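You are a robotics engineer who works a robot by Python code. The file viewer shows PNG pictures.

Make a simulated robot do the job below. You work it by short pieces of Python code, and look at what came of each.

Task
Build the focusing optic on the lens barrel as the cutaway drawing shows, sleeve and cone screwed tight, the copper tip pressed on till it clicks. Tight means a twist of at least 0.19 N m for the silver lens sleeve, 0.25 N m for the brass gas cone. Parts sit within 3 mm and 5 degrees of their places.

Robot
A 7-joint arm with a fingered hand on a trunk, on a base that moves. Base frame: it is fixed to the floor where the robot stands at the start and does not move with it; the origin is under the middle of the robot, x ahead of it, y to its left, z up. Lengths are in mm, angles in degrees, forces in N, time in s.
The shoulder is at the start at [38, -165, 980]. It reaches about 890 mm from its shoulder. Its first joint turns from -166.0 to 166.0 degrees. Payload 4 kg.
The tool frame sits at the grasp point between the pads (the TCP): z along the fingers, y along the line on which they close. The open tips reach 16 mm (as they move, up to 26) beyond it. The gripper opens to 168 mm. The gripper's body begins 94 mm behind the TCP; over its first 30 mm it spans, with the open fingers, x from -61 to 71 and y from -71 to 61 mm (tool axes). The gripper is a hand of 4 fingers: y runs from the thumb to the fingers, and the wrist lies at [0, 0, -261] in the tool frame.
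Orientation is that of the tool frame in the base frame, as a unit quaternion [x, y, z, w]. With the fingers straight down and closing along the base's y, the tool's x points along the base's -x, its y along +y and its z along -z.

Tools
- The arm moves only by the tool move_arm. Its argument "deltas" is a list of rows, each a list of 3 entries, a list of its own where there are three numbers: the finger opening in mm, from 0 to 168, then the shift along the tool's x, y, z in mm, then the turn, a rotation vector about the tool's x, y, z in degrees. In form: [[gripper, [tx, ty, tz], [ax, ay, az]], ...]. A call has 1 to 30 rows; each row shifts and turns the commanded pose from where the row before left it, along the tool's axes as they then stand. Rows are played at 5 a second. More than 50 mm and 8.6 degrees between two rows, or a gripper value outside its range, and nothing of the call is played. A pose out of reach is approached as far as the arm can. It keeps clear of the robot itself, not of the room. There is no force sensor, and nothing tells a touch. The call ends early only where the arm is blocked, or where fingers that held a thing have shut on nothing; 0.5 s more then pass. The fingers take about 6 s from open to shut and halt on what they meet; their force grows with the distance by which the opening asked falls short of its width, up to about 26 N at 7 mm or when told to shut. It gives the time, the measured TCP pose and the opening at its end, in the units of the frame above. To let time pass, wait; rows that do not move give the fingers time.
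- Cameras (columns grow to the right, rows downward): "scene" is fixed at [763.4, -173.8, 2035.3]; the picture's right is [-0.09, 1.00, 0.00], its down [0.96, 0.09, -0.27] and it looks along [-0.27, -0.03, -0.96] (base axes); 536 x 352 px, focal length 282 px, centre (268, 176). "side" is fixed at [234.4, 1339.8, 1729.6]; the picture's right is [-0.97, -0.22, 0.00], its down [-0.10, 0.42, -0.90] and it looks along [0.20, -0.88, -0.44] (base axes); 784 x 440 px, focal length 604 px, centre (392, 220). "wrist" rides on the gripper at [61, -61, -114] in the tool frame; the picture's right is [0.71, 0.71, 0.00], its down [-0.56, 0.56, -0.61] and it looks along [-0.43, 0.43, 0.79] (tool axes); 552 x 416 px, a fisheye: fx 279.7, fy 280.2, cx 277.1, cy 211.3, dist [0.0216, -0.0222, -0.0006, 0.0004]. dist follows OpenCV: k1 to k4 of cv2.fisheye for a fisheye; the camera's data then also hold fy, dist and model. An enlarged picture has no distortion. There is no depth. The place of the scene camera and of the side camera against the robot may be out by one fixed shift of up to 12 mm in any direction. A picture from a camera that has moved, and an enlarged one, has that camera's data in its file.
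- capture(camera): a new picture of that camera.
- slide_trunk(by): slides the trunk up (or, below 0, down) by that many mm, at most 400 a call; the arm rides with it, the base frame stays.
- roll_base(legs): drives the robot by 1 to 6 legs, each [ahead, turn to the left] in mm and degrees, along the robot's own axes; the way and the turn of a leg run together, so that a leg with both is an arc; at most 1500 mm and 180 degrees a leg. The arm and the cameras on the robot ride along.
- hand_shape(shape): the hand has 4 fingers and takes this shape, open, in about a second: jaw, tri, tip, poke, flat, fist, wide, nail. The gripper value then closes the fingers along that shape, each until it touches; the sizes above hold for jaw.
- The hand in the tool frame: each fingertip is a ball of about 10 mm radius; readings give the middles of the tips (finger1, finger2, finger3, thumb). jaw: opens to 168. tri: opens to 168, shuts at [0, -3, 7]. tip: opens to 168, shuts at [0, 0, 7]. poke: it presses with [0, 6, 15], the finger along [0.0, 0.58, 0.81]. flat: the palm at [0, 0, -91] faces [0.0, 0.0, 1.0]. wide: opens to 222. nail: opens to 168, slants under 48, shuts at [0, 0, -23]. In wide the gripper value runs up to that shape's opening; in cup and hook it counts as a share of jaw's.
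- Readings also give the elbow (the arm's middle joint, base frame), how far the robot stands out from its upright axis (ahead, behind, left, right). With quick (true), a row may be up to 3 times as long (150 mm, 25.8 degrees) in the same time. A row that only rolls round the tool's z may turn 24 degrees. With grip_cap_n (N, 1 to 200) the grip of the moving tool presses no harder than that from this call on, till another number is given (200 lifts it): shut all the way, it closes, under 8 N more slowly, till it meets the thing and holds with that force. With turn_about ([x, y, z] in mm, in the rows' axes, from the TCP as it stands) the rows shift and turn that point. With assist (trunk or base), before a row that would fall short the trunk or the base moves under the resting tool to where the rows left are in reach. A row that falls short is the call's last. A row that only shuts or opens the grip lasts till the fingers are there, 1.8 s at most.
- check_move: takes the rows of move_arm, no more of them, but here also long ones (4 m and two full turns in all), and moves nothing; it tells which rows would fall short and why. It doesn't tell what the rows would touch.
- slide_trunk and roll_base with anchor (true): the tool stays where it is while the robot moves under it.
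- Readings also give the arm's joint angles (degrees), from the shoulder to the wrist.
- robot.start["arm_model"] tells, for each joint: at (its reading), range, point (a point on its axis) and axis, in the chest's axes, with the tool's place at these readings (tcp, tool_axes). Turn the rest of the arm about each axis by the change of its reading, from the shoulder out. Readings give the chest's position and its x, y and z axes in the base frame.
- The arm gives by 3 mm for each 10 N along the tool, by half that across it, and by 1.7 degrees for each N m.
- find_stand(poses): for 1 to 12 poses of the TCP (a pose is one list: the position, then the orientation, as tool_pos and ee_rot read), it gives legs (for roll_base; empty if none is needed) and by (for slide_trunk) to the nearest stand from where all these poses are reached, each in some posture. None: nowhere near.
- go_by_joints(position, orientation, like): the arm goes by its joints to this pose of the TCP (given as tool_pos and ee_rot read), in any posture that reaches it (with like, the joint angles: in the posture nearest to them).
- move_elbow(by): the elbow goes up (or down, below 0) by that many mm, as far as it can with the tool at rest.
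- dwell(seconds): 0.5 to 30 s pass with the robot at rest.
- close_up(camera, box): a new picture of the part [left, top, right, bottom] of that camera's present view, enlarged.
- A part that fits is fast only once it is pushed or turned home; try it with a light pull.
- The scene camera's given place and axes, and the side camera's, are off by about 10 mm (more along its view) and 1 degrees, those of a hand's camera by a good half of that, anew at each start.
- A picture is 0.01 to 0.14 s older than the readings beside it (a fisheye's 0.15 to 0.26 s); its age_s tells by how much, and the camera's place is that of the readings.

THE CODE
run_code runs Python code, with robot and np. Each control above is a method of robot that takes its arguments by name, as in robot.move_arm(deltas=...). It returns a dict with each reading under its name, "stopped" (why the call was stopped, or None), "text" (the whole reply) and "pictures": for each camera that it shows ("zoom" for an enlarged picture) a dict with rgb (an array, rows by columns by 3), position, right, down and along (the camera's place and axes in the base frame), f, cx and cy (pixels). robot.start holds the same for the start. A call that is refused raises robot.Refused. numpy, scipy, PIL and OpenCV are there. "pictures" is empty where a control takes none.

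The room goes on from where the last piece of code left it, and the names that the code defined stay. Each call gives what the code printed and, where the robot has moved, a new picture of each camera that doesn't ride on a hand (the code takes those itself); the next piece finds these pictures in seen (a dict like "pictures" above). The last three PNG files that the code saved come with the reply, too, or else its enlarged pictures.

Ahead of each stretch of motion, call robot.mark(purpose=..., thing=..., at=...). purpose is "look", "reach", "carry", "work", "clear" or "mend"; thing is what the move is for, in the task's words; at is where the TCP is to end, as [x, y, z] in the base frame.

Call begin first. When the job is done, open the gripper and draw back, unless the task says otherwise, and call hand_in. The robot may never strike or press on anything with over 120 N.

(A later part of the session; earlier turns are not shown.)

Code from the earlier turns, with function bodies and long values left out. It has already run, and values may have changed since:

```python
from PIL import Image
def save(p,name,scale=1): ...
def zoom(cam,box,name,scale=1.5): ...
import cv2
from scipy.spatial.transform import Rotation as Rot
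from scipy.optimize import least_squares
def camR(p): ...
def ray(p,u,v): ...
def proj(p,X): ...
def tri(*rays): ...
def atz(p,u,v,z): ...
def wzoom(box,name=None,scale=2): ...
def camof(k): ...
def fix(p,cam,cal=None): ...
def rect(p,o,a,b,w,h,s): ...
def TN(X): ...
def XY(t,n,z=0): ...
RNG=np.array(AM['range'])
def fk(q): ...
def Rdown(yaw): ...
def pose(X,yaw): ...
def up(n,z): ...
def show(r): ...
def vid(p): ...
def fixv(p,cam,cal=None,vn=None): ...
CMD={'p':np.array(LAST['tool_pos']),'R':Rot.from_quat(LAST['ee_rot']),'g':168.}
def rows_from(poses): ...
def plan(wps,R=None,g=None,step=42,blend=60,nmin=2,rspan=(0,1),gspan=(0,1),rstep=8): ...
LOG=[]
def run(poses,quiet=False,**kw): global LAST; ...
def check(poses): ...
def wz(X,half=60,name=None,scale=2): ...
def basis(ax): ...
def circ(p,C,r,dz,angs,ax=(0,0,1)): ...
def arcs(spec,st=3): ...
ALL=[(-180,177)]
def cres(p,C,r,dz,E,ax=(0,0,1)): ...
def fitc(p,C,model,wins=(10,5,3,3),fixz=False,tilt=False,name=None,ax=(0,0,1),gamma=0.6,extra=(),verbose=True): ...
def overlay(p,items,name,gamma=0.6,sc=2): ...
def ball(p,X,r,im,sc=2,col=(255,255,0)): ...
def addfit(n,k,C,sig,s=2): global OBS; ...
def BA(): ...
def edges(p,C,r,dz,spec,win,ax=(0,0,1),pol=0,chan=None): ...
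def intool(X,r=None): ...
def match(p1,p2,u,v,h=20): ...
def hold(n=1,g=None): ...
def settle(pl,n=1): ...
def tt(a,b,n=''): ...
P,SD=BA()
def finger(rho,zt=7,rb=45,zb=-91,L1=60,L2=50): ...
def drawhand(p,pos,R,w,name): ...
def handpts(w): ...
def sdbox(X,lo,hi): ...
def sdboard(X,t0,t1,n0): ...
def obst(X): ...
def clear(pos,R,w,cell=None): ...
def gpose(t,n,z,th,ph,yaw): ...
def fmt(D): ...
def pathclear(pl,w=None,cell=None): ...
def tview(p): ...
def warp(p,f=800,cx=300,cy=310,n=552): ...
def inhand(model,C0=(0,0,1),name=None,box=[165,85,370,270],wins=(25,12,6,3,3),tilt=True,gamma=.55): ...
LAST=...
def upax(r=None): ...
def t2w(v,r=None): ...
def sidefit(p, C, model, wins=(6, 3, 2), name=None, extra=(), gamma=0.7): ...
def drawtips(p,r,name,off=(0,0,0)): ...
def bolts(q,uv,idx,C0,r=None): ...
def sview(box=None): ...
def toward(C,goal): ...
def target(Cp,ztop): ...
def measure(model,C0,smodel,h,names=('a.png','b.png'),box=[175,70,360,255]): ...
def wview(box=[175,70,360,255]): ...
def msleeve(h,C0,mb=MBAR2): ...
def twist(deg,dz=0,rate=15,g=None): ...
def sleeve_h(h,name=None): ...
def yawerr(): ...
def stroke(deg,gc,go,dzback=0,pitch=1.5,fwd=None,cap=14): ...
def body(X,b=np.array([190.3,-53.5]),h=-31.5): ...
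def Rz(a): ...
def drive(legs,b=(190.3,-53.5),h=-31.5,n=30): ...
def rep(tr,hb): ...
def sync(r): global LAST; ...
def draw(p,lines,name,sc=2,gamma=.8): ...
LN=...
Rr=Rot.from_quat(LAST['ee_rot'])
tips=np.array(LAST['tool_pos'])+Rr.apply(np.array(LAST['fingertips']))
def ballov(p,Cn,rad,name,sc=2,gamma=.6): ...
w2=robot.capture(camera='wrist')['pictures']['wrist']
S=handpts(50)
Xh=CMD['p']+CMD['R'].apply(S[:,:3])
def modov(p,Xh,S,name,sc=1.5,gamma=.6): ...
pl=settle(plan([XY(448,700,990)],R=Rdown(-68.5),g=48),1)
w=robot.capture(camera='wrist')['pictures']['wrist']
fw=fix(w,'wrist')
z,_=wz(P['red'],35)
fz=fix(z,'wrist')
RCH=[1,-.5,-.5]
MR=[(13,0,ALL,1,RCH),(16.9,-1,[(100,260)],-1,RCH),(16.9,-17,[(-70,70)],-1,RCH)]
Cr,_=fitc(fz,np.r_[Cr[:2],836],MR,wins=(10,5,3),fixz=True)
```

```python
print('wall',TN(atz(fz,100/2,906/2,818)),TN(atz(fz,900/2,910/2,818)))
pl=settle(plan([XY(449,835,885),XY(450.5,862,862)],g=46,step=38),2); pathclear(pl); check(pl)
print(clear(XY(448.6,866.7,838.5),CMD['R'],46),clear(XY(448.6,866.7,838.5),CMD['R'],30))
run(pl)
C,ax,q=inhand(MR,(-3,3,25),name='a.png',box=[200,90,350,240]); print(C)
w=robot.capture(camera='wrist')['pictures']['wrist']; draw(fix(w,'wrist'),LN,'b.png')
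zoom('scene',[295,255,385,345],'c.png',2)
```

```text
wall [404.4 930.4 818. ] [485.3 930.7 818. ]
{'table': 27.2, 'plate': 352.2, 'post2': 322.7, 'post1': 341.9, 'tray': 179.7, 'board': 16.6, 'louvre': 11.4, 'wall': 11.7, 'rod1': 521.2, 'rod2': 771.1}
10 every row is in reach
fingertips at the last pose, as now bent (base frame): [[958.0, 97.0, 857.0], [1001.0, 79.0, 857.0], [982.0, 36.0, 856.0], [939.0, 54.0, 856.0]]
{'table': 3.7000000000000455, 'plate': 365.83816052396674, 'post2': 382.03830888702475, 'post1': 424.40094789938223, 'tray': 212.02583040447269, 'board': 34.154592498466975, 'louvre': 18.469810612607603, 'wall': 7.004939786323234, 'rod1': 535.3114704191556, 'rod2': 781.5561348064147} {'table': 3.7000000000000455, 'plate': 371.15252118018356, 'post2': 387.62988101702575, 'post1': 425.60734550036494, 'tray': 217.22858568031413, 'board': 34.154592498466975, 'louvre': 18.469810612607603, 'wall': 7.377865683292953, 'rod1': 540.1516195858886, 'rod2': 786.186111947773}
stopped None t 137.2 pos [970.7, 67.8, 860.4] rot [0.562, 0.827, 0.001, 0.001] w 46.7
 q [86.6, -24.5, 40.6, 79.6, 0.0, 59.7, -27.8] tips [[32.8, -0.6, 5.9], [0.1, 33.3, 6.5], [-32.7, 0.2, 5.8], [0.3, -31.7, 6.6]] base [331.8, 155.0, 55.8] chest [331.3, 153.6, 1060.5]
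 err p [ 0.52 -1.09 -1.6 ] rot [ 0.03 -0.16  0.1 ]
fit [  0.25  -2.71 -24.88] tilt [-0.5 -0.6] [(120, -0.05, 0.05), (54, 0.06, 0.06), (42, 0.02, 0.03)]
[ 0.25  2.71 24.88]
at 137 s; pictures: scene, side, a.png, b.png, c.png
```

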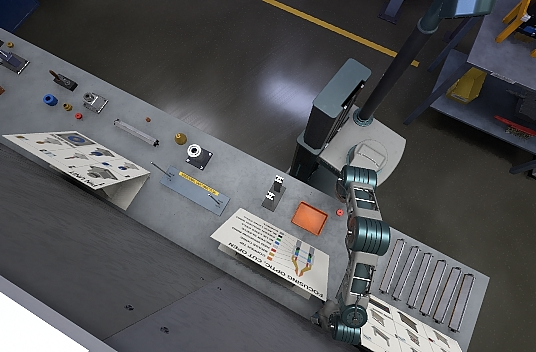

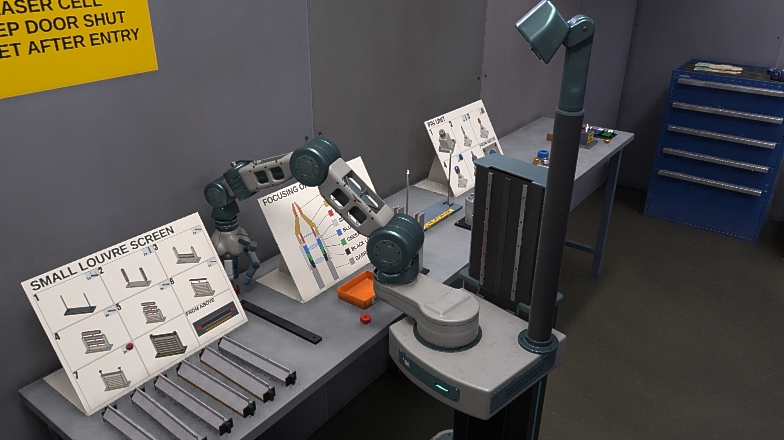

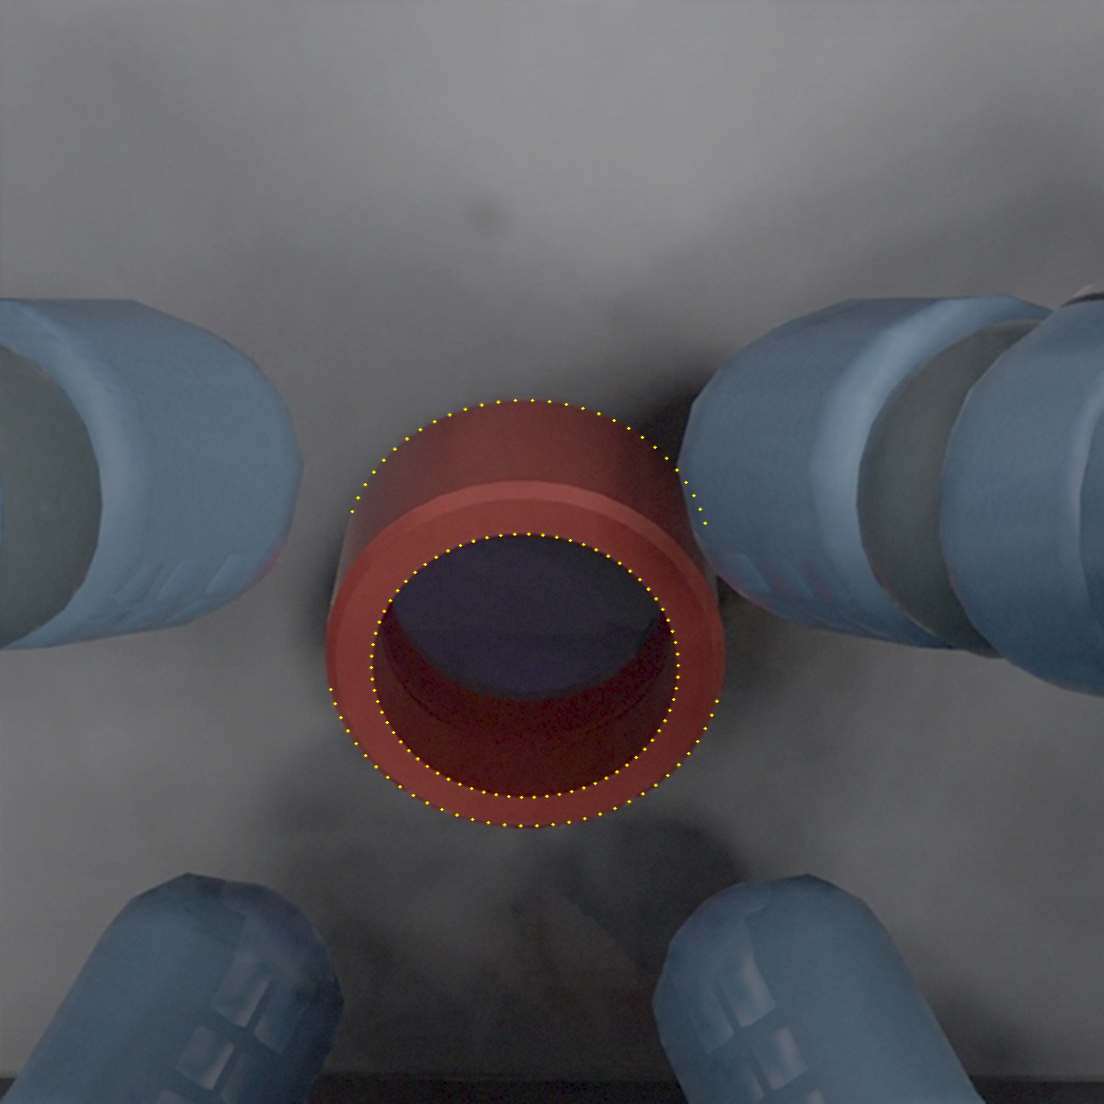

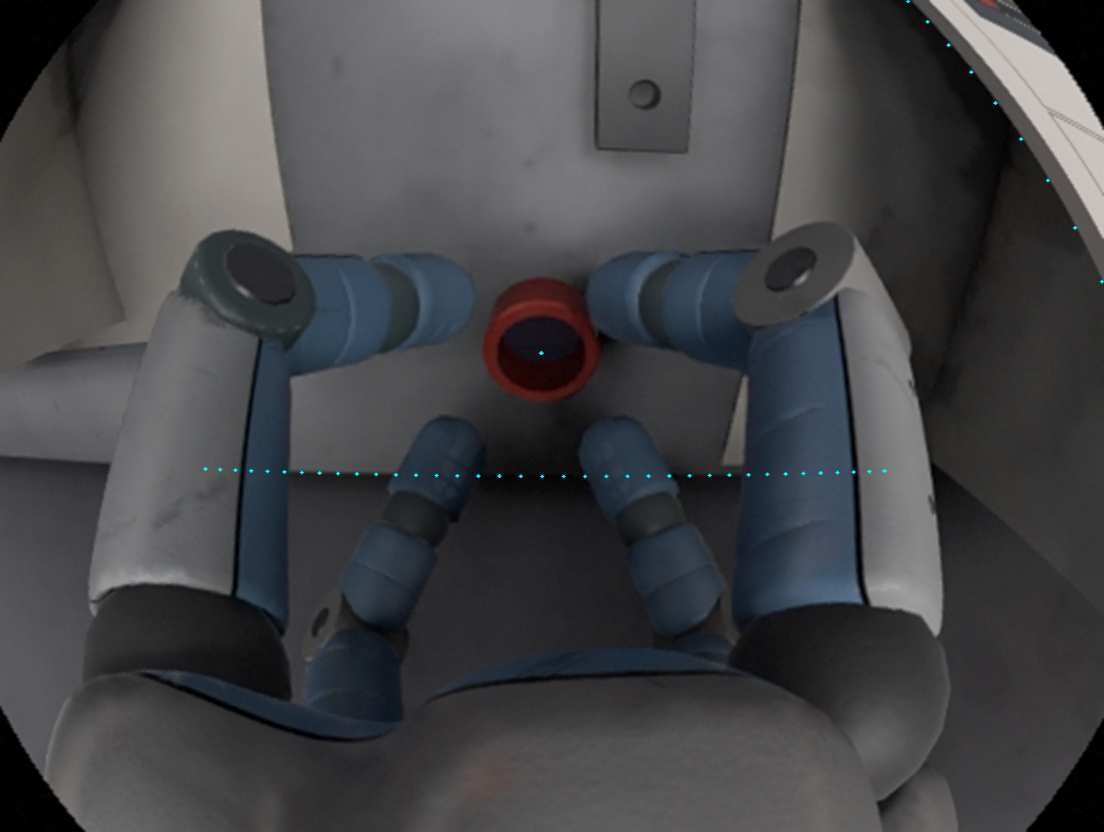

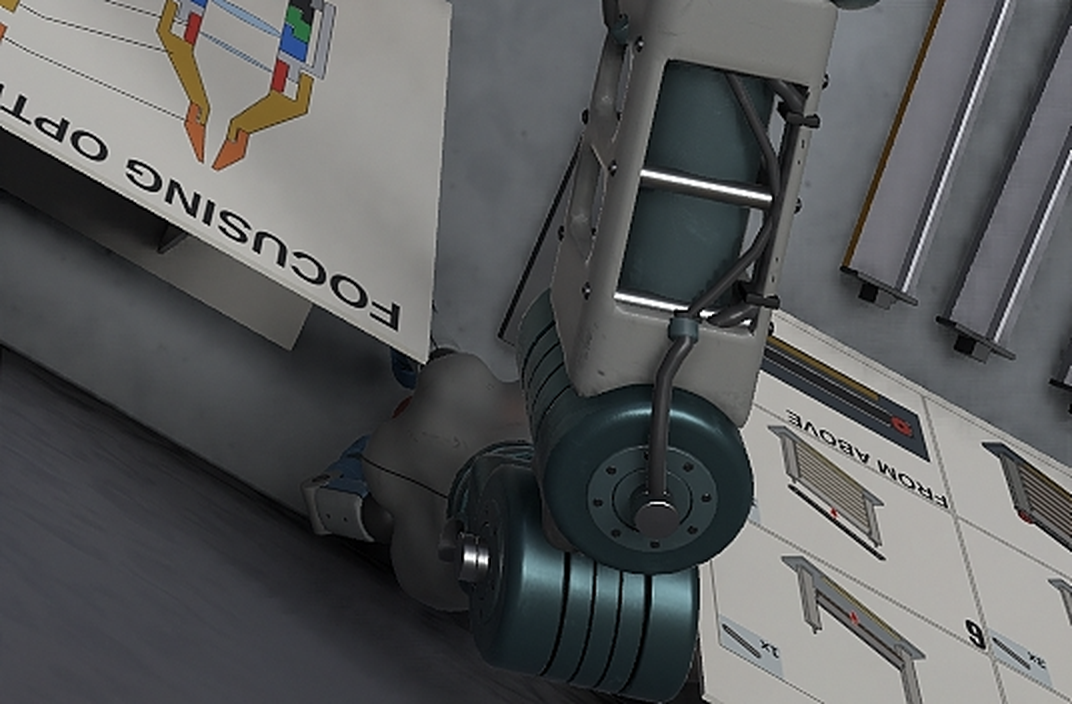

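```python
G=toward(C,[0.9,-0.2,2.2]); print(G,TN(G))
pl=settle(plan([G+[0,0,12],G],step=10,blend=6),1); run(pl)
C,ax,q=inhand(MR,(0.9,-0.2,2.2),name='a.png',box=[175,70,360,255],wins=(12,6,3)); print(C)
assert np.hypot(C[0]-.9,C[1]+.2)<2 and 1<C[2]<3.3
run(hold(2,g=24),grip_cap_n=200)
robot.mark(purpose='carry',thing='red window ring',at=[386.9,-520.8,941.0])
run(settle(plan([CMD['p']+XY(-1,-5,16)],step=8),1))
MRH=[(13,0,ALL,1,RCH),(16.9,-1,[(80,100),(160,200),(260,280)],-1,RCH),(16.9,-17,[(-20,20)],-1,RCH)]
C,ax,q=inhand(MRH,(0.9,-0.2,1),name='b.png',box=[175,70,360,255],wins=(12,6,3)); print(C)
```

```text
[973.13  69.36 839.32] [452.1 864.5 839.3]
stopped None t 138.4 pos [972.1, 67.7, 841.3] rot [0.562, 0.827, 0.001, 0.001] w 46.7
 q [88.3, -26.6, 43.9, 78.6, 0.0, 57.5, -27.3] tips [[32.8, -0.6, 5.9], [0.1, 33.3, 6.5], [-32.7, 0.2, 5.8], [0.3, -31.7, 6.6]] base [331.8, 155.0, 55.8] chest [331.2, 153.6, 1060.8]
 err p [-1.03 -1.66  1.98] rot [ 0.03 -0.16  0.1 ]
fit [ 1.1   0.95 -3.38] tilt [-0.46 -0.6 ] [(120, -0.05, 0.06), (54, 0.07, 0.07), (46, 0.03, 0.04)]
[ 1.1  -0.95  3.38]
Traceback (most recent call last):
  File "code87", line 4, in <module>
    assert np.hypot(C[0]-.9,C[1]+.2)<2 and 1<C[2]<3.3
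           ^^^^^^^^^^^^^^^^^^^^^^^^^^^^^^^^^^^^^^^^^^
AssertionError
at 138 s; pictures: scene, side, a.png
```

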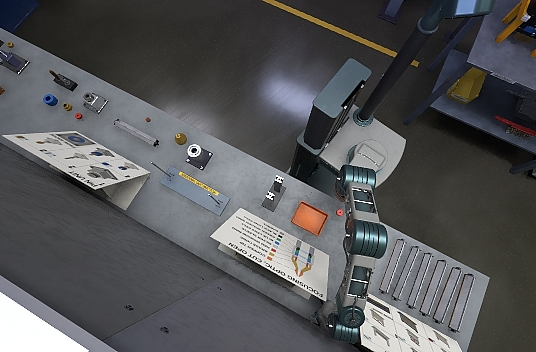

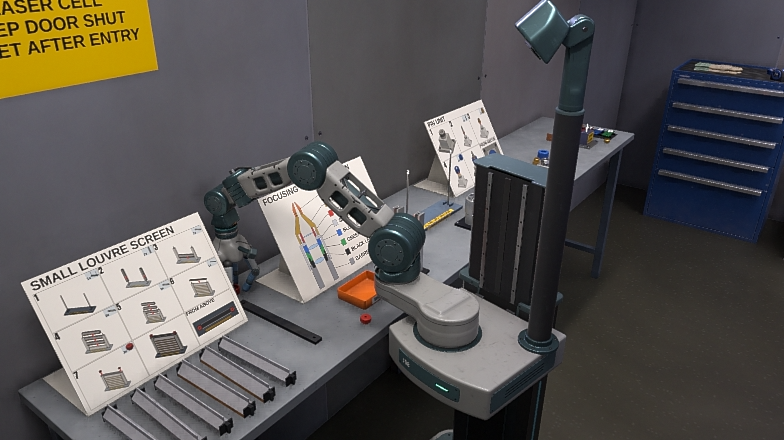

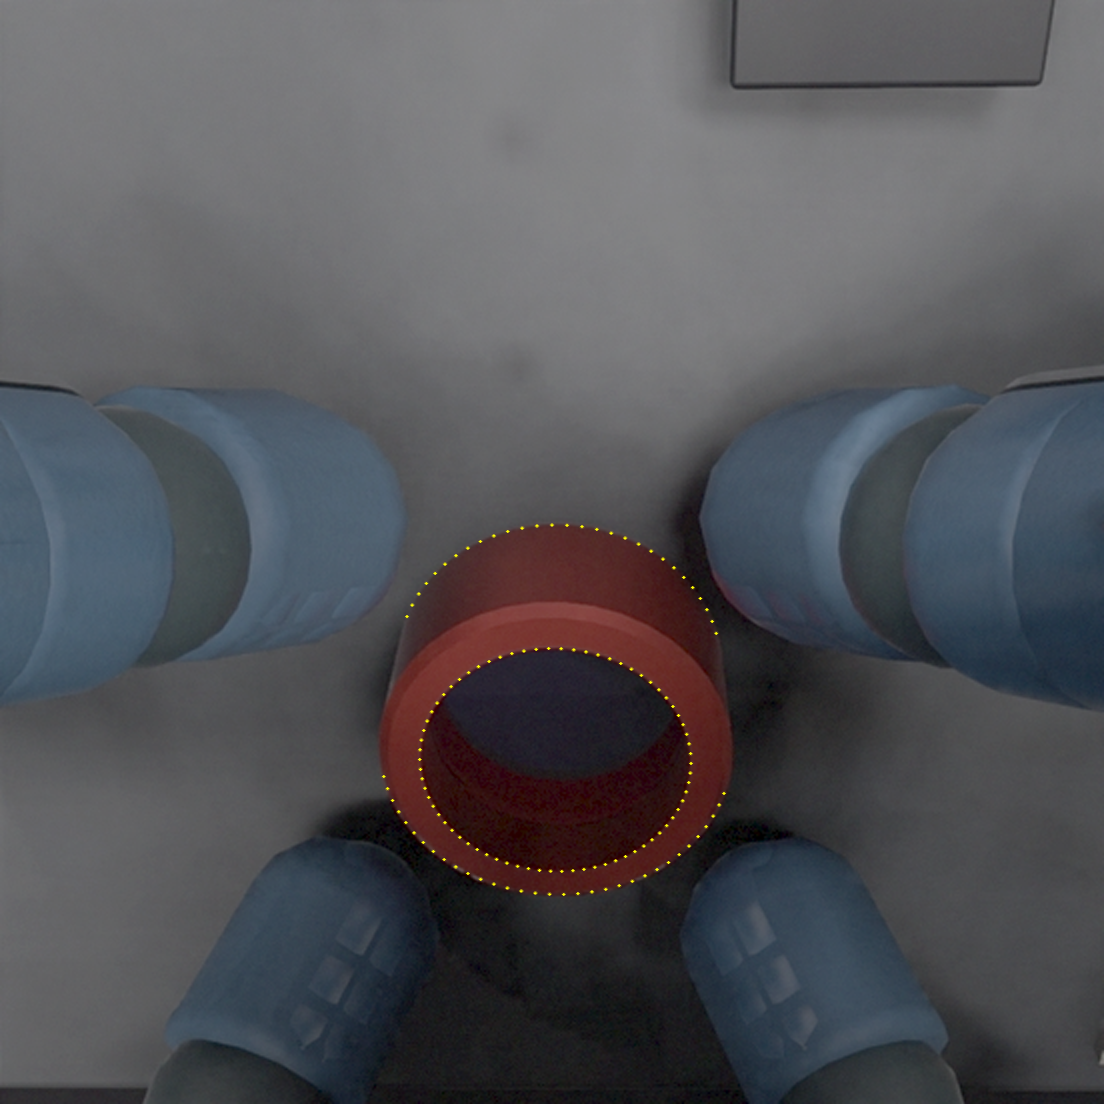

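```python
G=toward(C,[0.9,-0.4,2.3])
run([(G,CMD['R'],41),(G,CMD['R'],24),(G,CMD['R'],24)],grip_cap_n=200)
MRH=[(13,0,ALL,1,RCH),(16.9,-1,[(80,100),(160,200),(260,280)],-1,RCH),(16.9,-17,[(-20,20)],-1,RCH)]
C,ax,q=inhand(MRH,(0.9,-0.2,1),name='a.png',box=[175,70,360,255],wins=(12,6,3)); print(C)
assert np.hypot(C[0]-.9,C[1]+.2)<2.5 and -1<C[2]<3.3
robot.mark(purpose='carry',thing='red window ring',at=[386.9,-520.8,941.0])
run(settle(plan([CMD['p']+XY(-1,-5,16)],step=8),1))
C,ax,q=inhand(MRH,(0.9,-0.2,1),name='b.png',box=[175,70,360,255],wins=(12,6,3)); print(C)
```

```text
stopped None t 139.5 pos [973.0, 66.9, 839.8] rot [0.562, 0.827, 0.001, 0.001] w 39.5
 q [88.3, -26.6, 44.0, 78.6, 0.0, 57.3, -27.3] tips [[23.4, -0.7, 4.0], [-0.3, 21.5, 4.3], [-22.7, 0.4, 4.0], [0.2, -23.6, 3.4]] base [331.8, 155.0, 55.8] chest [331.2, 153.6, 1060.8]
 err p [ 0.45 -2.44  1.55] rot [ 0.03 -0.16  0.1 ]
fit [ 1.19  1.27 -0.97] tilt [-0.49 -1.06] [(120, -0.04, 0.04), (28, 0.12, 0.12), (14, 0.05, 0.05)]
[ 1.19 -1.27  0.97]
stopped None t 140.5 pos [966.8, 69.0, 855.1] rot [0.562, 0.827, 0.0, 0.002] w 39.5
 q [88.3, -26.9, 41.4, 79.8, 0.0, 58.7, -27.2] tips [[23.4, -0.7, 4.0], [-0.3, 21.5, 4.3], [-22.7, 0.4, 4.0], [0.2, -23.6, 3.4]] base [331.8, 155.0, 55.8] chest [331.1, 153.6, 1060.8]
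 err p [-0.76 -1.42  0.85] rot [-0.13 -0.19  0.1 ]
fit [ 1.21  1.24 -0.65] tilt [-0.35 -1.73] [(120, -0.04, 0.04), (28, 0.12, 0.12), (14, 0.05, 0.05)]
[ 1.21 -1.24  0.65]
at 141 s; pictures: scene, side, a.png, b.png
```

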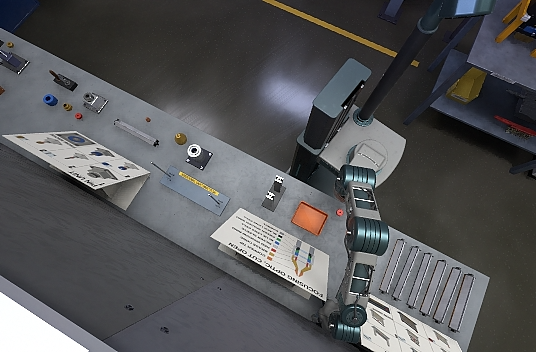

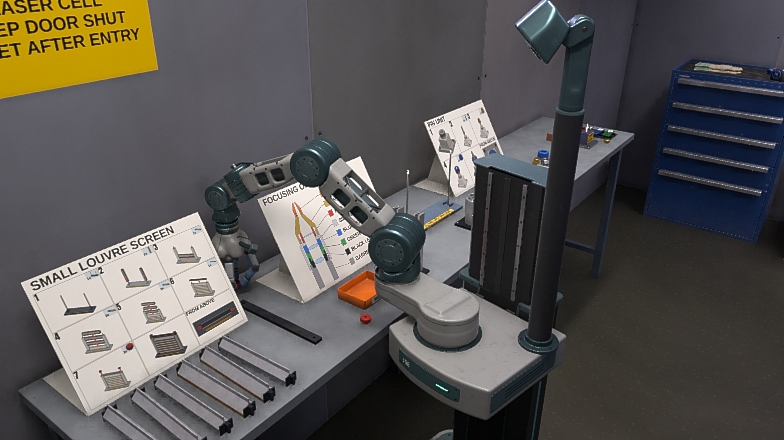

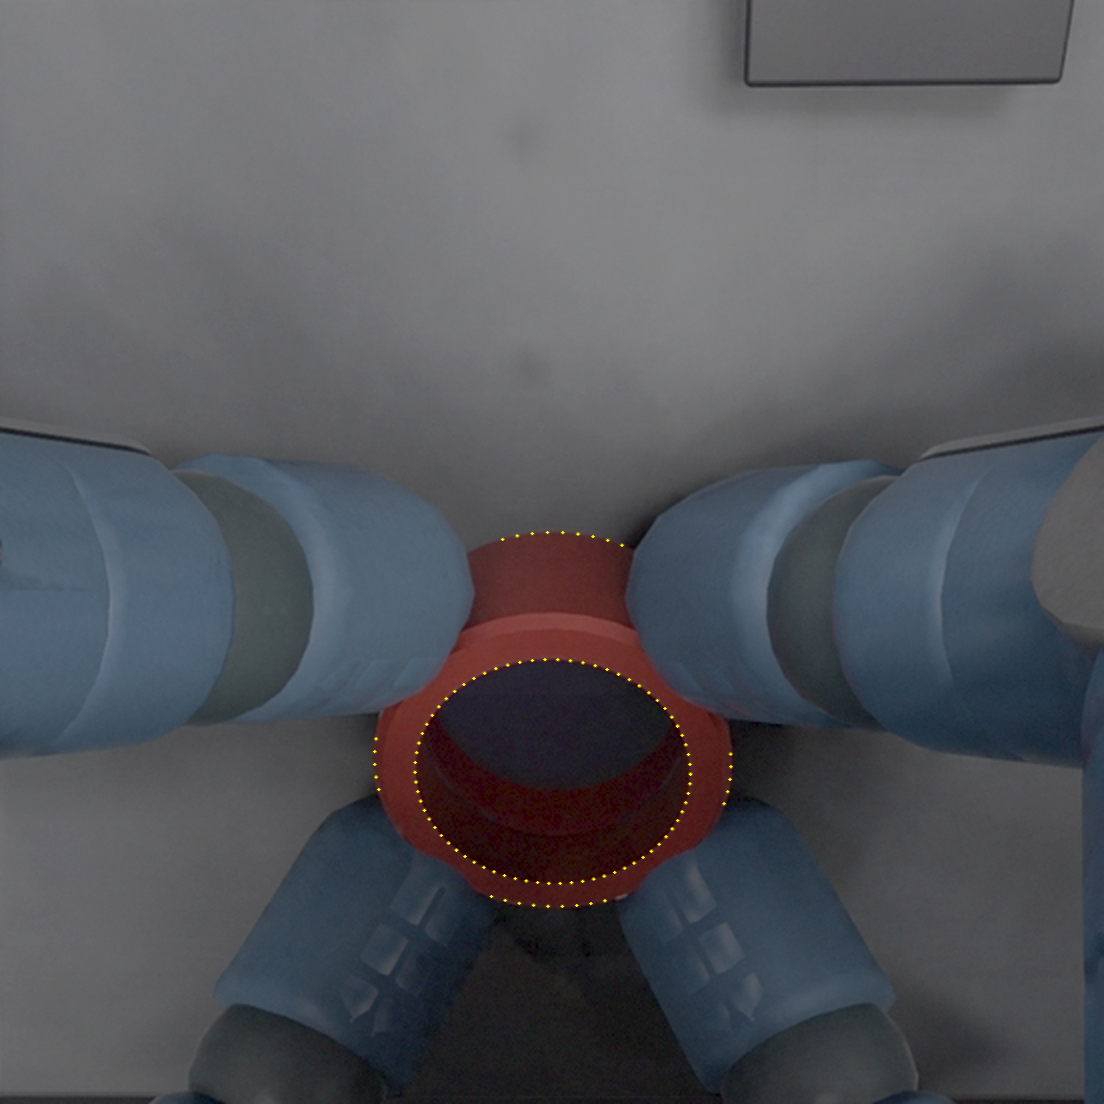

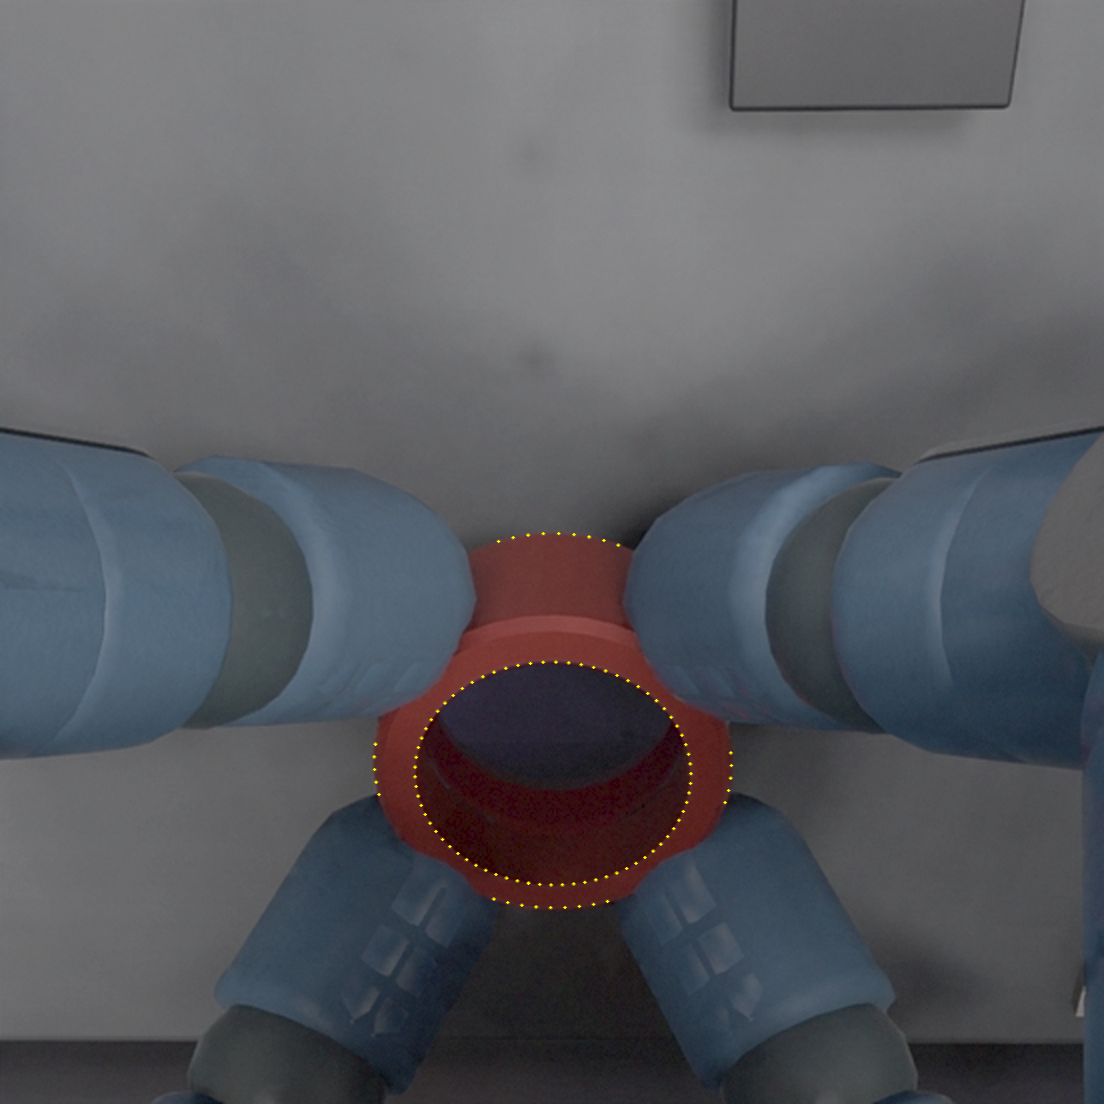

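```python
print(RNG)
def ik(pos,R,b,h,q0,q1fix=None,cz=1060.5):
    Rb=Rot.from_euler('z',h,degrees=True); pb=Rb.inv().apply(np.array(pos)-np.r_[b,cz]); Rt=Rb.inv()*R
    def f(q):
        p,Rm,_,_=fk(q); return np.r_[p-pb,300*(Rot.from_matrix(Rm)*Rt.inv()).as_rotvec(),(q[0]-(q1fix or q0[0]))*.3]
    s=least_squares(f,q0); return s.x.round(1),round(s.cost,2)
b0=np.array([331.4,153.8])
print(ik(CMD['p'],CMD['R'],b0,55.9,LAST['joint angles']))
for d in (600,700,800):
    b,h=drive([[-d,0]],b0,55.9)[-1]; print(d,TN(np.r_[b,0]))
    for nm,pos in [('barrel',[387,-521,940]),('cone',[305,-616,840]),('tip',[220,-786,838])]:
        print('  ',nm,[ik(pos,Rdown(-33.4),b,h,[88,-20,20,110,0,50,-50],j)[0] for j in (70,88,100)])
sc=fix(robot.capture(camera='scene')['pictures']['scene'],'scene'); sd=fix(robot.capture(camera='side')['pictures']['side'],'side')
print('shelf legs',TN(atz(sc,406,123,0)),TN(atz(sc,430,70,0)),'cabinet',TN(atz(sd,640,212,0)),TN(atz(sd,757,242,0)),TN(atz(sc,40,8,0)))
print([ (np.round(l[1]['joint angles']).tolist()) for l in LOG[::6]])
```

```text
[[-164.  164.]
 [-135.  135.]
 [ -84.  118.]
 [   2.  147.]
 [ -84.   84.]
 [-115.  115.]
 [-172.  172.]]
(array([ 88.3, -26.9,  41.6,  79.6,  -0. ,  58.8, -27. ]), np.float64(0.0))
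600 [-316.5  132.4    0. ]
   barrel [array([  70. ,   29.4,   -5.3,  128. ,   -0. ,   57.3, -100.1]), array([ 88. ,   0.5,  -8.2, 130.9,  -0. ,  57.3, -89.2]), array([100. , -19. ,  -7. , 129.7,  -0. ,  57.3, -81.7])]
   cone [array([  70. ,   53.7,   14.7,  127.6,    0. ,   37.7, -124.4]), array([  88. ,   27.8,    9. ,  135.8,    0. ,   35.2, -116.5]), array([ 100. ,    8.7,    7.1,  138.4,   -0. ,   34.5, -109.4])]
   tip [array([  70. ,   72.1,   40.9,   84.4,    0. ,   54.6, -142.8]), array([  88. ,   50.7,   32.3,   99.6,    0. ,   48.1, -139.5]), array([ 100. ,   35.1,   28.1,  106.6,    0. ,   45.2, -135.8])]
700 [-414.8  114.     0. ]
   barrel [array([ 70. ,   8.3,  -4.9, 127.5,  -0. ,  57.4, -79. ]), array([ 88. , -20.4,  -3.7, 126.3,  -0. ,  57.4, -68.3]), array([100. , -38.4,  -0.2, 122.4,  -0. ,  57.8, -62.3])]
   cone [array([  70. ,   35.2,    7.6,  137.7,   -0. ,   34.7, -105.9]), array([ 88. ,   6.2,   4.4, 142. ,  -0. ,  33.6, -94.9]), array([100. , -13.9,   4.8, 141.4,  -0. ,  33.8, -86.9])]
   tip [array([  70. ,   62.7,   27.4,  107.9,    0. ,   44.7, -133.4]), array([  88. ,   39.5,   20.6,  119. ,    0. ,   40.4, -128.2]), array([ 100. ,   22.4,   17.7,  123.6,    0. ,   38.8, -123.1])]
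800 [-513.1   95.7    0. ]
   barrel [array([ 70. , -10.1,   2.6, 119.1,  -0. ,  58.2, -60.6]), array([ 88. , -36.6,   6.8, 114.1,  -0. ,  59.1, -52.1]), array([100. , -52.7,  11.7, 107.8,  -0. ,  60.6, -48. ])]
   cone [array([ 70. ,  13. ,   6.4, 139.4,  -0. ,  34.3, -83.8]), array([ 88. , -16.6,   6.6, 139. ,  -0. ,  34.3, -72.1]), array([100. , -35.3,   9.3, 135.4,  -0. ,  35.3, -65.4])]
   tip [array([  70. ,   49.5,   17.5,  123.8,    0. ,   38.7, -120.2]), array([  88. ,   23.6,   12.4,  131.5,   -0. ,   36.1, -112.3]), array([ 100. ,    4.8,   11. ,  133.6,   -0. ,   35.4, -105.5])]
shelf legs [ 636.8 -588.5    0. ] [  639.3 -1130.2     0. ] cabinet [-2683.7   553.4     0. ] [-2679.8  -155.      0. ] [-2626.2  -107.7    -0. ]
[[8.0, -90.0, 28.0, 97.0, -0.0, 56.0, -6.0], [33.0, -86.0, 17.0, 124.0, 2.0, 40.0, -7.0], [33.0, -86.0, 16.0, 124.0, 1.0, 41.0, -7.0], [78.0, -54.0, 14.0, 116.0, 0.0, 50.0, -111.0], [80.0, -58.0, 12.0, 112.0, 0.0, 55.0, -110.0], [53.0, -40.0, 51.0, 66.0, 0.0, 63.0, -101.0], [81.0, -59.0, 13.0, 112.0, 0.0, 55.0, -110.0], [50.0, -51.0, 41.0, 76.0, 0.0, 63.0, -87.0], [54.0, -22.0, 3.0, 125.0, -0.0, 52.0, 150.0], [85.0, -64.0, 15.0, 110.0, 0.0, 55.0, -140.0], [70.0, -45.0, 9.0, 119.0, 0.0, 52.0, 46.0], [87.0, -24.0, 41.0, 80.0, 0.0, 60.0, -28.0]]
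at 141 s; pictures: none, as the robot has not moved
```

```python
Hh=XY(448,690,1065)
tr=drive([[-700,-12]],b0,55.9); b,h=tr[-1]; rep(tr,body(Hh,b0,55.9))
for nm,pos in [('barrel',[387,-521,940]),('cone',[305,-616,840]),('tip',[220,-786,838])]:
    print('  ',nm,[ik(pos,Rdown(-33.4),b,h,[88,-20,20,110,0,50,-50],j)[0] for j in (60,88)])
pl=plan([XY(449,835,885),Hh],step=30); pathclear(pl); check(pl)
run(pl)
C,ax,q=inhand(MRH,(0.9,-0.2,1),name='b.png',box=[175,70,360,255],wins=(12,6,3)); print(C)
```

```text
max N of chest pts [82, 30, 371, 330, 226, 313, 77]
[273. 242.   0.] 55.9 hand [448. 690.   0.]
[136. 214.   0.] 53.5 hand [292. 668.   0.]
[  0. 180.   0.] 51.1 hand [137. 640.   0.]
[-134.  140.    0.] 48.7 hand [-16. 606.   0.]
[-266.   94.    0.] 46.3 hand [-168.  565.    0.]
[-396.   43.    0.] 43.9 hand [-319.  517.    0.]
   barrel [array([ 60. ,   8.1,   7. , 113.8,  -0. ,  59.2, -80.8]), array([ 88. , -33.1,  10.5, 109.3,  -0. ,  60.2, -67.6])]
   cone [array([  60. ,   30.2,   17.1,  123.9,   -0. ,   39. , -102.9]), array([ 88. , -12.4,  15. , 127. ,  -0. ,  37.9, -88.3])]
   tip [array([  60. ,   55.2,   35.1,   94.6,    0. ,   50.2, -127.9]), array([  88. ,   17.9,   26.7,  109.1,   -0. ,   44.2, -118.6])]
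{'table': 28.8, 'plate': 365.3, 'post2': 336.1, 'post1': 353.9, 'tray': 199.7, 'board': 19.8, 'louvre': 13.7, 'wall': 22.4, 'rod1': 527.3, 'rod2': 776.9}
11 every row is in reach
fingertips at the last pose, as now bent (base frame): [[803.0, 154.0, 1062.0], [832.0, 141.0, 1062.0], [820.0, 111.0, 1062.0], [789.0, 124.0, 1062.0]]
stopped None t 143.2 pos [811.8, 132.6, 1065.9] rot [0.562, 0.827, 0.0, 0.002] w 39.4
 q [90.0, -38.6, -3.4, 100.1, 0.3, 83.2, -17.4] tips [[23.4, -0.7, 4.0], [-0.3, 21.5, 4.3], [-22.7, 0.4, 4.0], [0.2, -23.6, 3.4]] base [331.8, 155.0, 55.8] chest [331.2, 153.6, 1060.2]
 err p [ 0.32 -2.67  0.9 ] rot [-0.13 -0.19  0.1 ]
fit [ 1.23  1.3  -0.67] tilt [-0.02 -1.48] [(120, -0.02, 0.02), (28, 0.07, 0.07), (14, 0.03, 0.03)]
[ 1.23 -1.3   0.67]
at 143 s; pictures: scene, side, b.png
```

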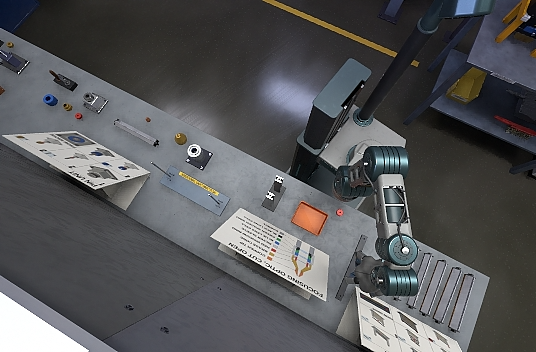

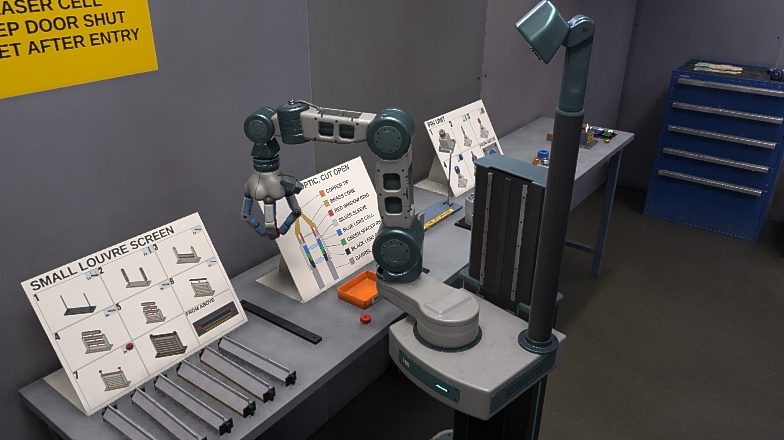

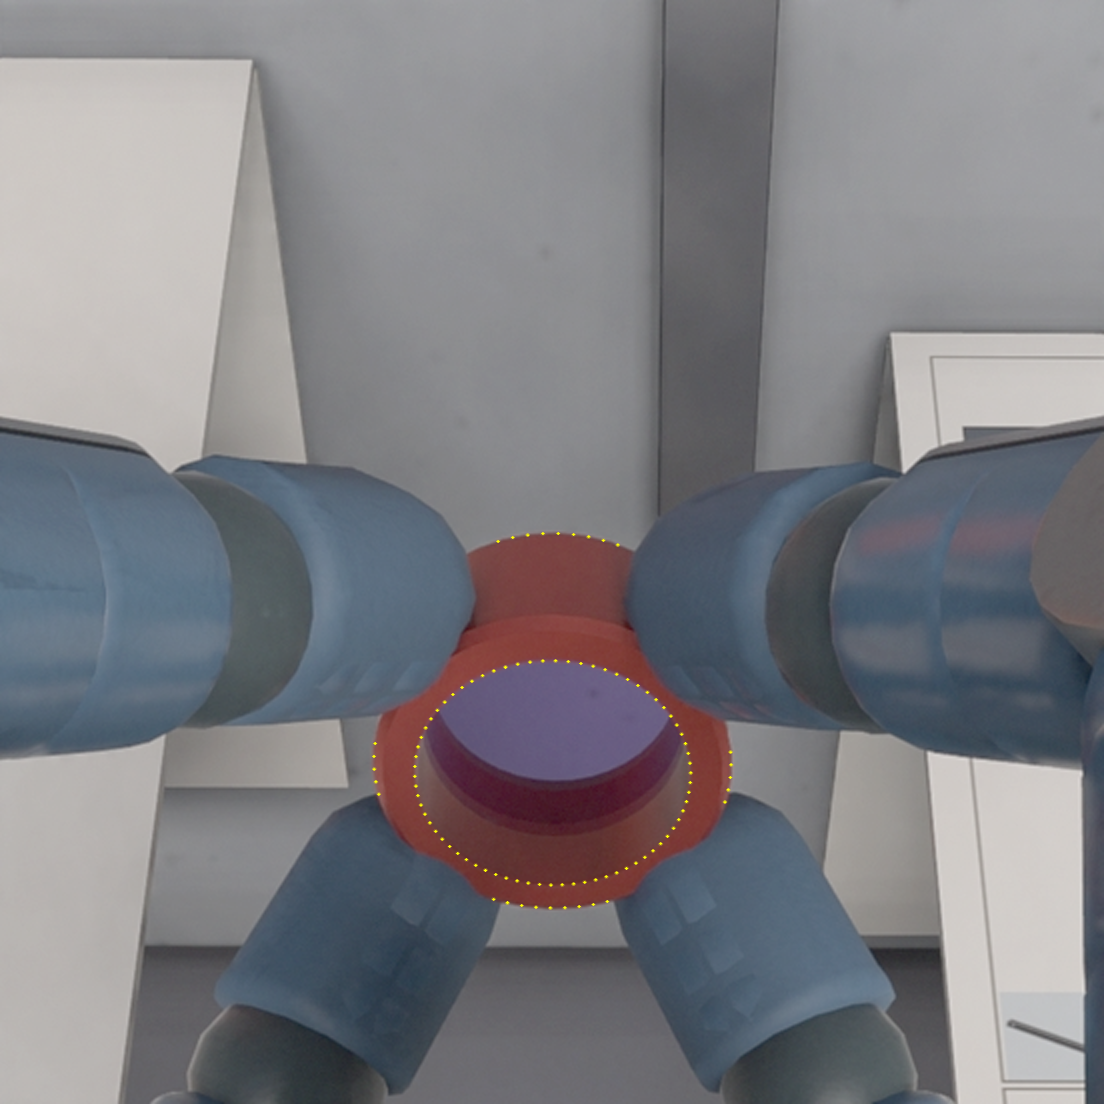

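```python
hb=body(CMD['p'],b0,55.9)
pathclear([(np.r_[b+Rz(h)@hb,1065],Rdown(-68.5+h-55.9),30) for b,h in tr])
PRE=dict(CMD); PRER=dict(LAST)
r=robot.roll_base(legs=[[-700,-12]]); sync(r)
print(TN(CMD['p']),TN(np.r_[r['robot x, y, heading'][:2],0]))
bb=np.array(PRER['robot x, y, heading']); bn=np.array(r['robot x, y, heading'])
pn=np.r_[bn[:2]+Rz(bn[2])@body(PRE['p'],bb[:2],bb[2]),1065]; print('carried CMD',pn,'yaw',-68.5+bn[2]-bb[2],(CMD['R']*Rot.from_quat([0,1,0,0]).inv()).as_euler('zyx',degrees=True))
CMD['p']=pn; CMD['R']=Rdown(-68.5+bn[2]-bb[2])
C,ax,q=inhand(MRH,(0.9,-0.2,1),name='b.png',box=[175,70,360,255],wins=(12,6,3)); print(C)
```

```text
{'table': 230.2, 'plate': 224.0, 'post2': 37.5, 'post1': 68.4, 'tray': 201.6, 'board': 77.7, 'louvre': 128.0, 'wall': 184.1, 'rod1': 81.8, 'rod2': 142.8}
stopped None t 147.7 pos [348.2, -499.7, 1063.8] rot [0.644, 0.765, 0.001, 0.0] w 39.8
 q [90.0, -38.5, -3.5, 100.2, 0.1, 83.2, -17.3] tips [[23.4, -0.7, 4.0], [-0.3, 21.5, 4.3], [-22.7, 0.4, 4.0], [0.2, -23.6, 3.4]] base [-119.5, -384.1, 44.4] chest [-118.1, -383.0, 1059.4]
[-319.1  518.7 1063.8] [-399.9   43.8    0. ]
carried CMD [ 346.82 -498.25 1065.  ] yaw -79.9 [-80.18  -0.07   0.09]
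fit [ 1.16  1.45 -0.75] tilt [-0.21 -0.88] [(119, -0.02, 0.02), (28, 0.07, 0.07), (14, 0.09, 0.09)]
[ 1.16 -1.45  0.75]
at 148 s; pictures: scene, side, b.png
```

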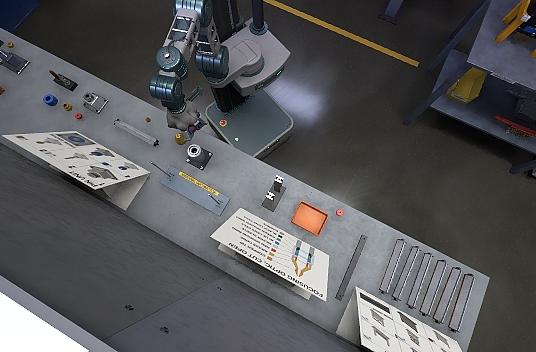

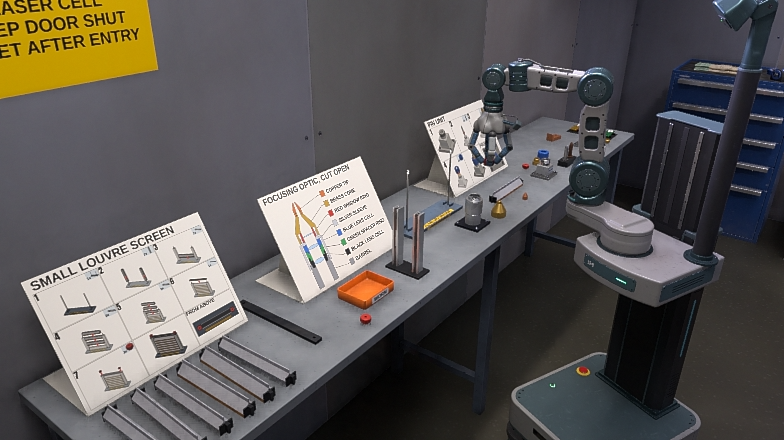

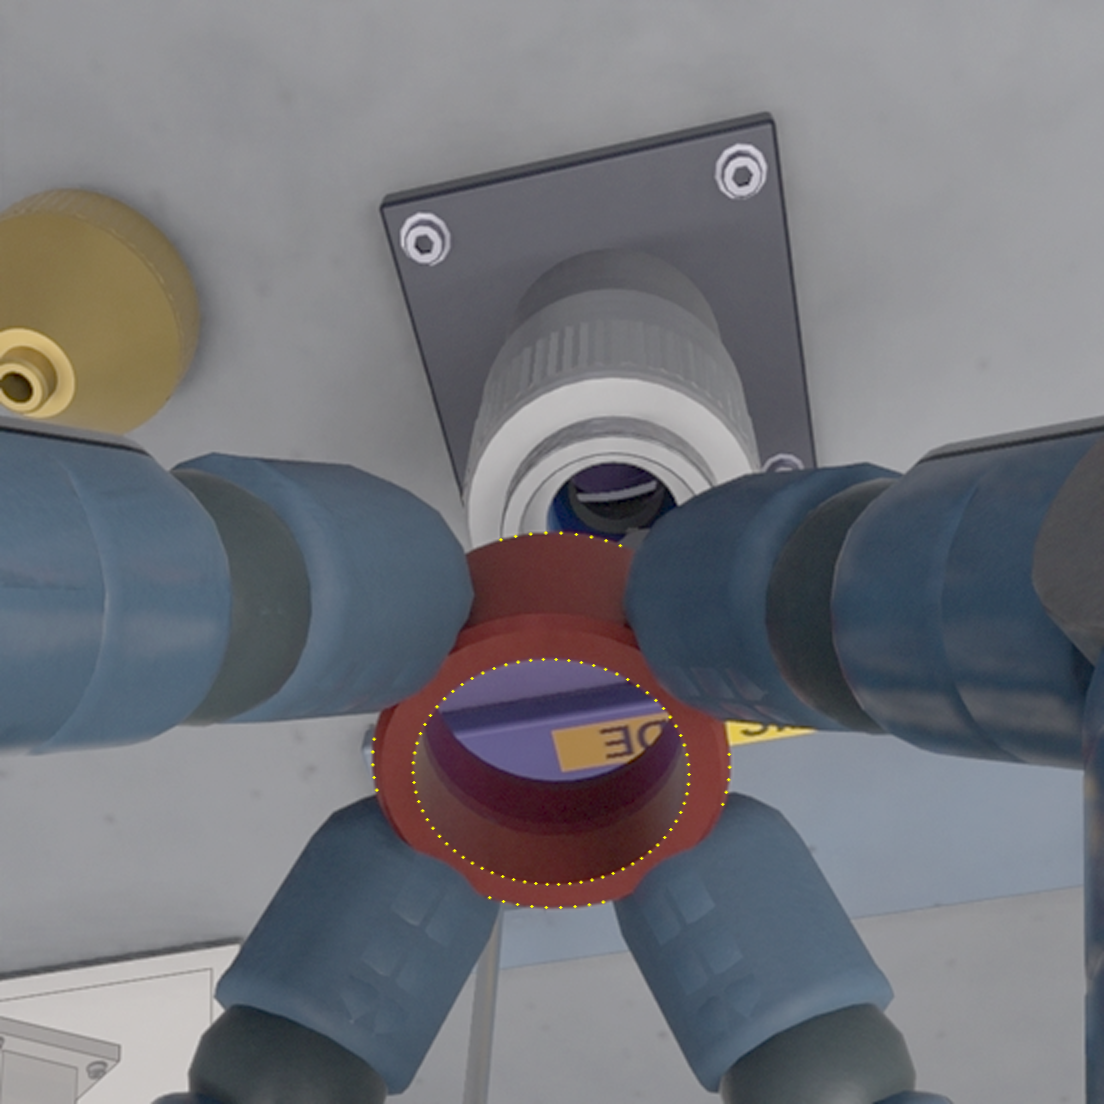

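```python
CMD['R']=Rdown(-80.1)
G=np.array([386.0,-519.5,953])
pl=settle(plan([G+[0,0,30],G],R=Rdown(-33.4),step=26,blend=25,rspan=(0,.85)),2); pathclear(pl); check(pl)
run(pl)
C,ax,q=inhand(MRH,(1.1,-1.3,.7),name='a.png',box=[175,70,360,255],wins=(8,5,3)); print(C)
s=sview([432,160,516,216]); save(s,'b.png',1.5)
```

```text
{'table': 118.2, 'plate': 325.5, 'post2': 297.9, 'post1': 299.3, 'tray': 446.3, 'board': 266.2, 'louvre': 803.8, 'wall': 303.0, 'rod1': 167.9, 'rod2': 81.2}
11 every row is in reach
fingertips at the last pose, as now bent (base frame): [[368.0, -509.0, 949.0], [400.0, -503.0, 949.0], [407.0, -534.0, 949.0], [374.0, -541.0, 949.0]]
stopped None t 150.4 pos [387.9, -521.4, 951.8] rot [0.289, 0.957, -0.001, -0.001] w 38.9
 q [94.9, -42.7, 11.7, 104.9, 0.2, 63.4, -64.6] tips [[23.4, -0.7, 4.0], [-0.3, 21.5, 4.3], [-22.7, 0.4, 4.0], [0.2, -23.6, 3.4]] base [-119.5, -384.0, 44.4] chest [-118.1, -383.0, 1059.4]
 err p [ 1.9 -1.9 -1.2] rot [-0.08  0.14 -0.21]
fit [ 1.17  1.54 -0.7 ] tilt [-0.77 -0.83] [(120, -0.03, 0.04), (21, 0.09, 0.09), (14, 0.08, 0.08)]
[ 1.17 -1.54  0.7 ]
at 150 s; pictures: scene, side, a.png, b.png
```

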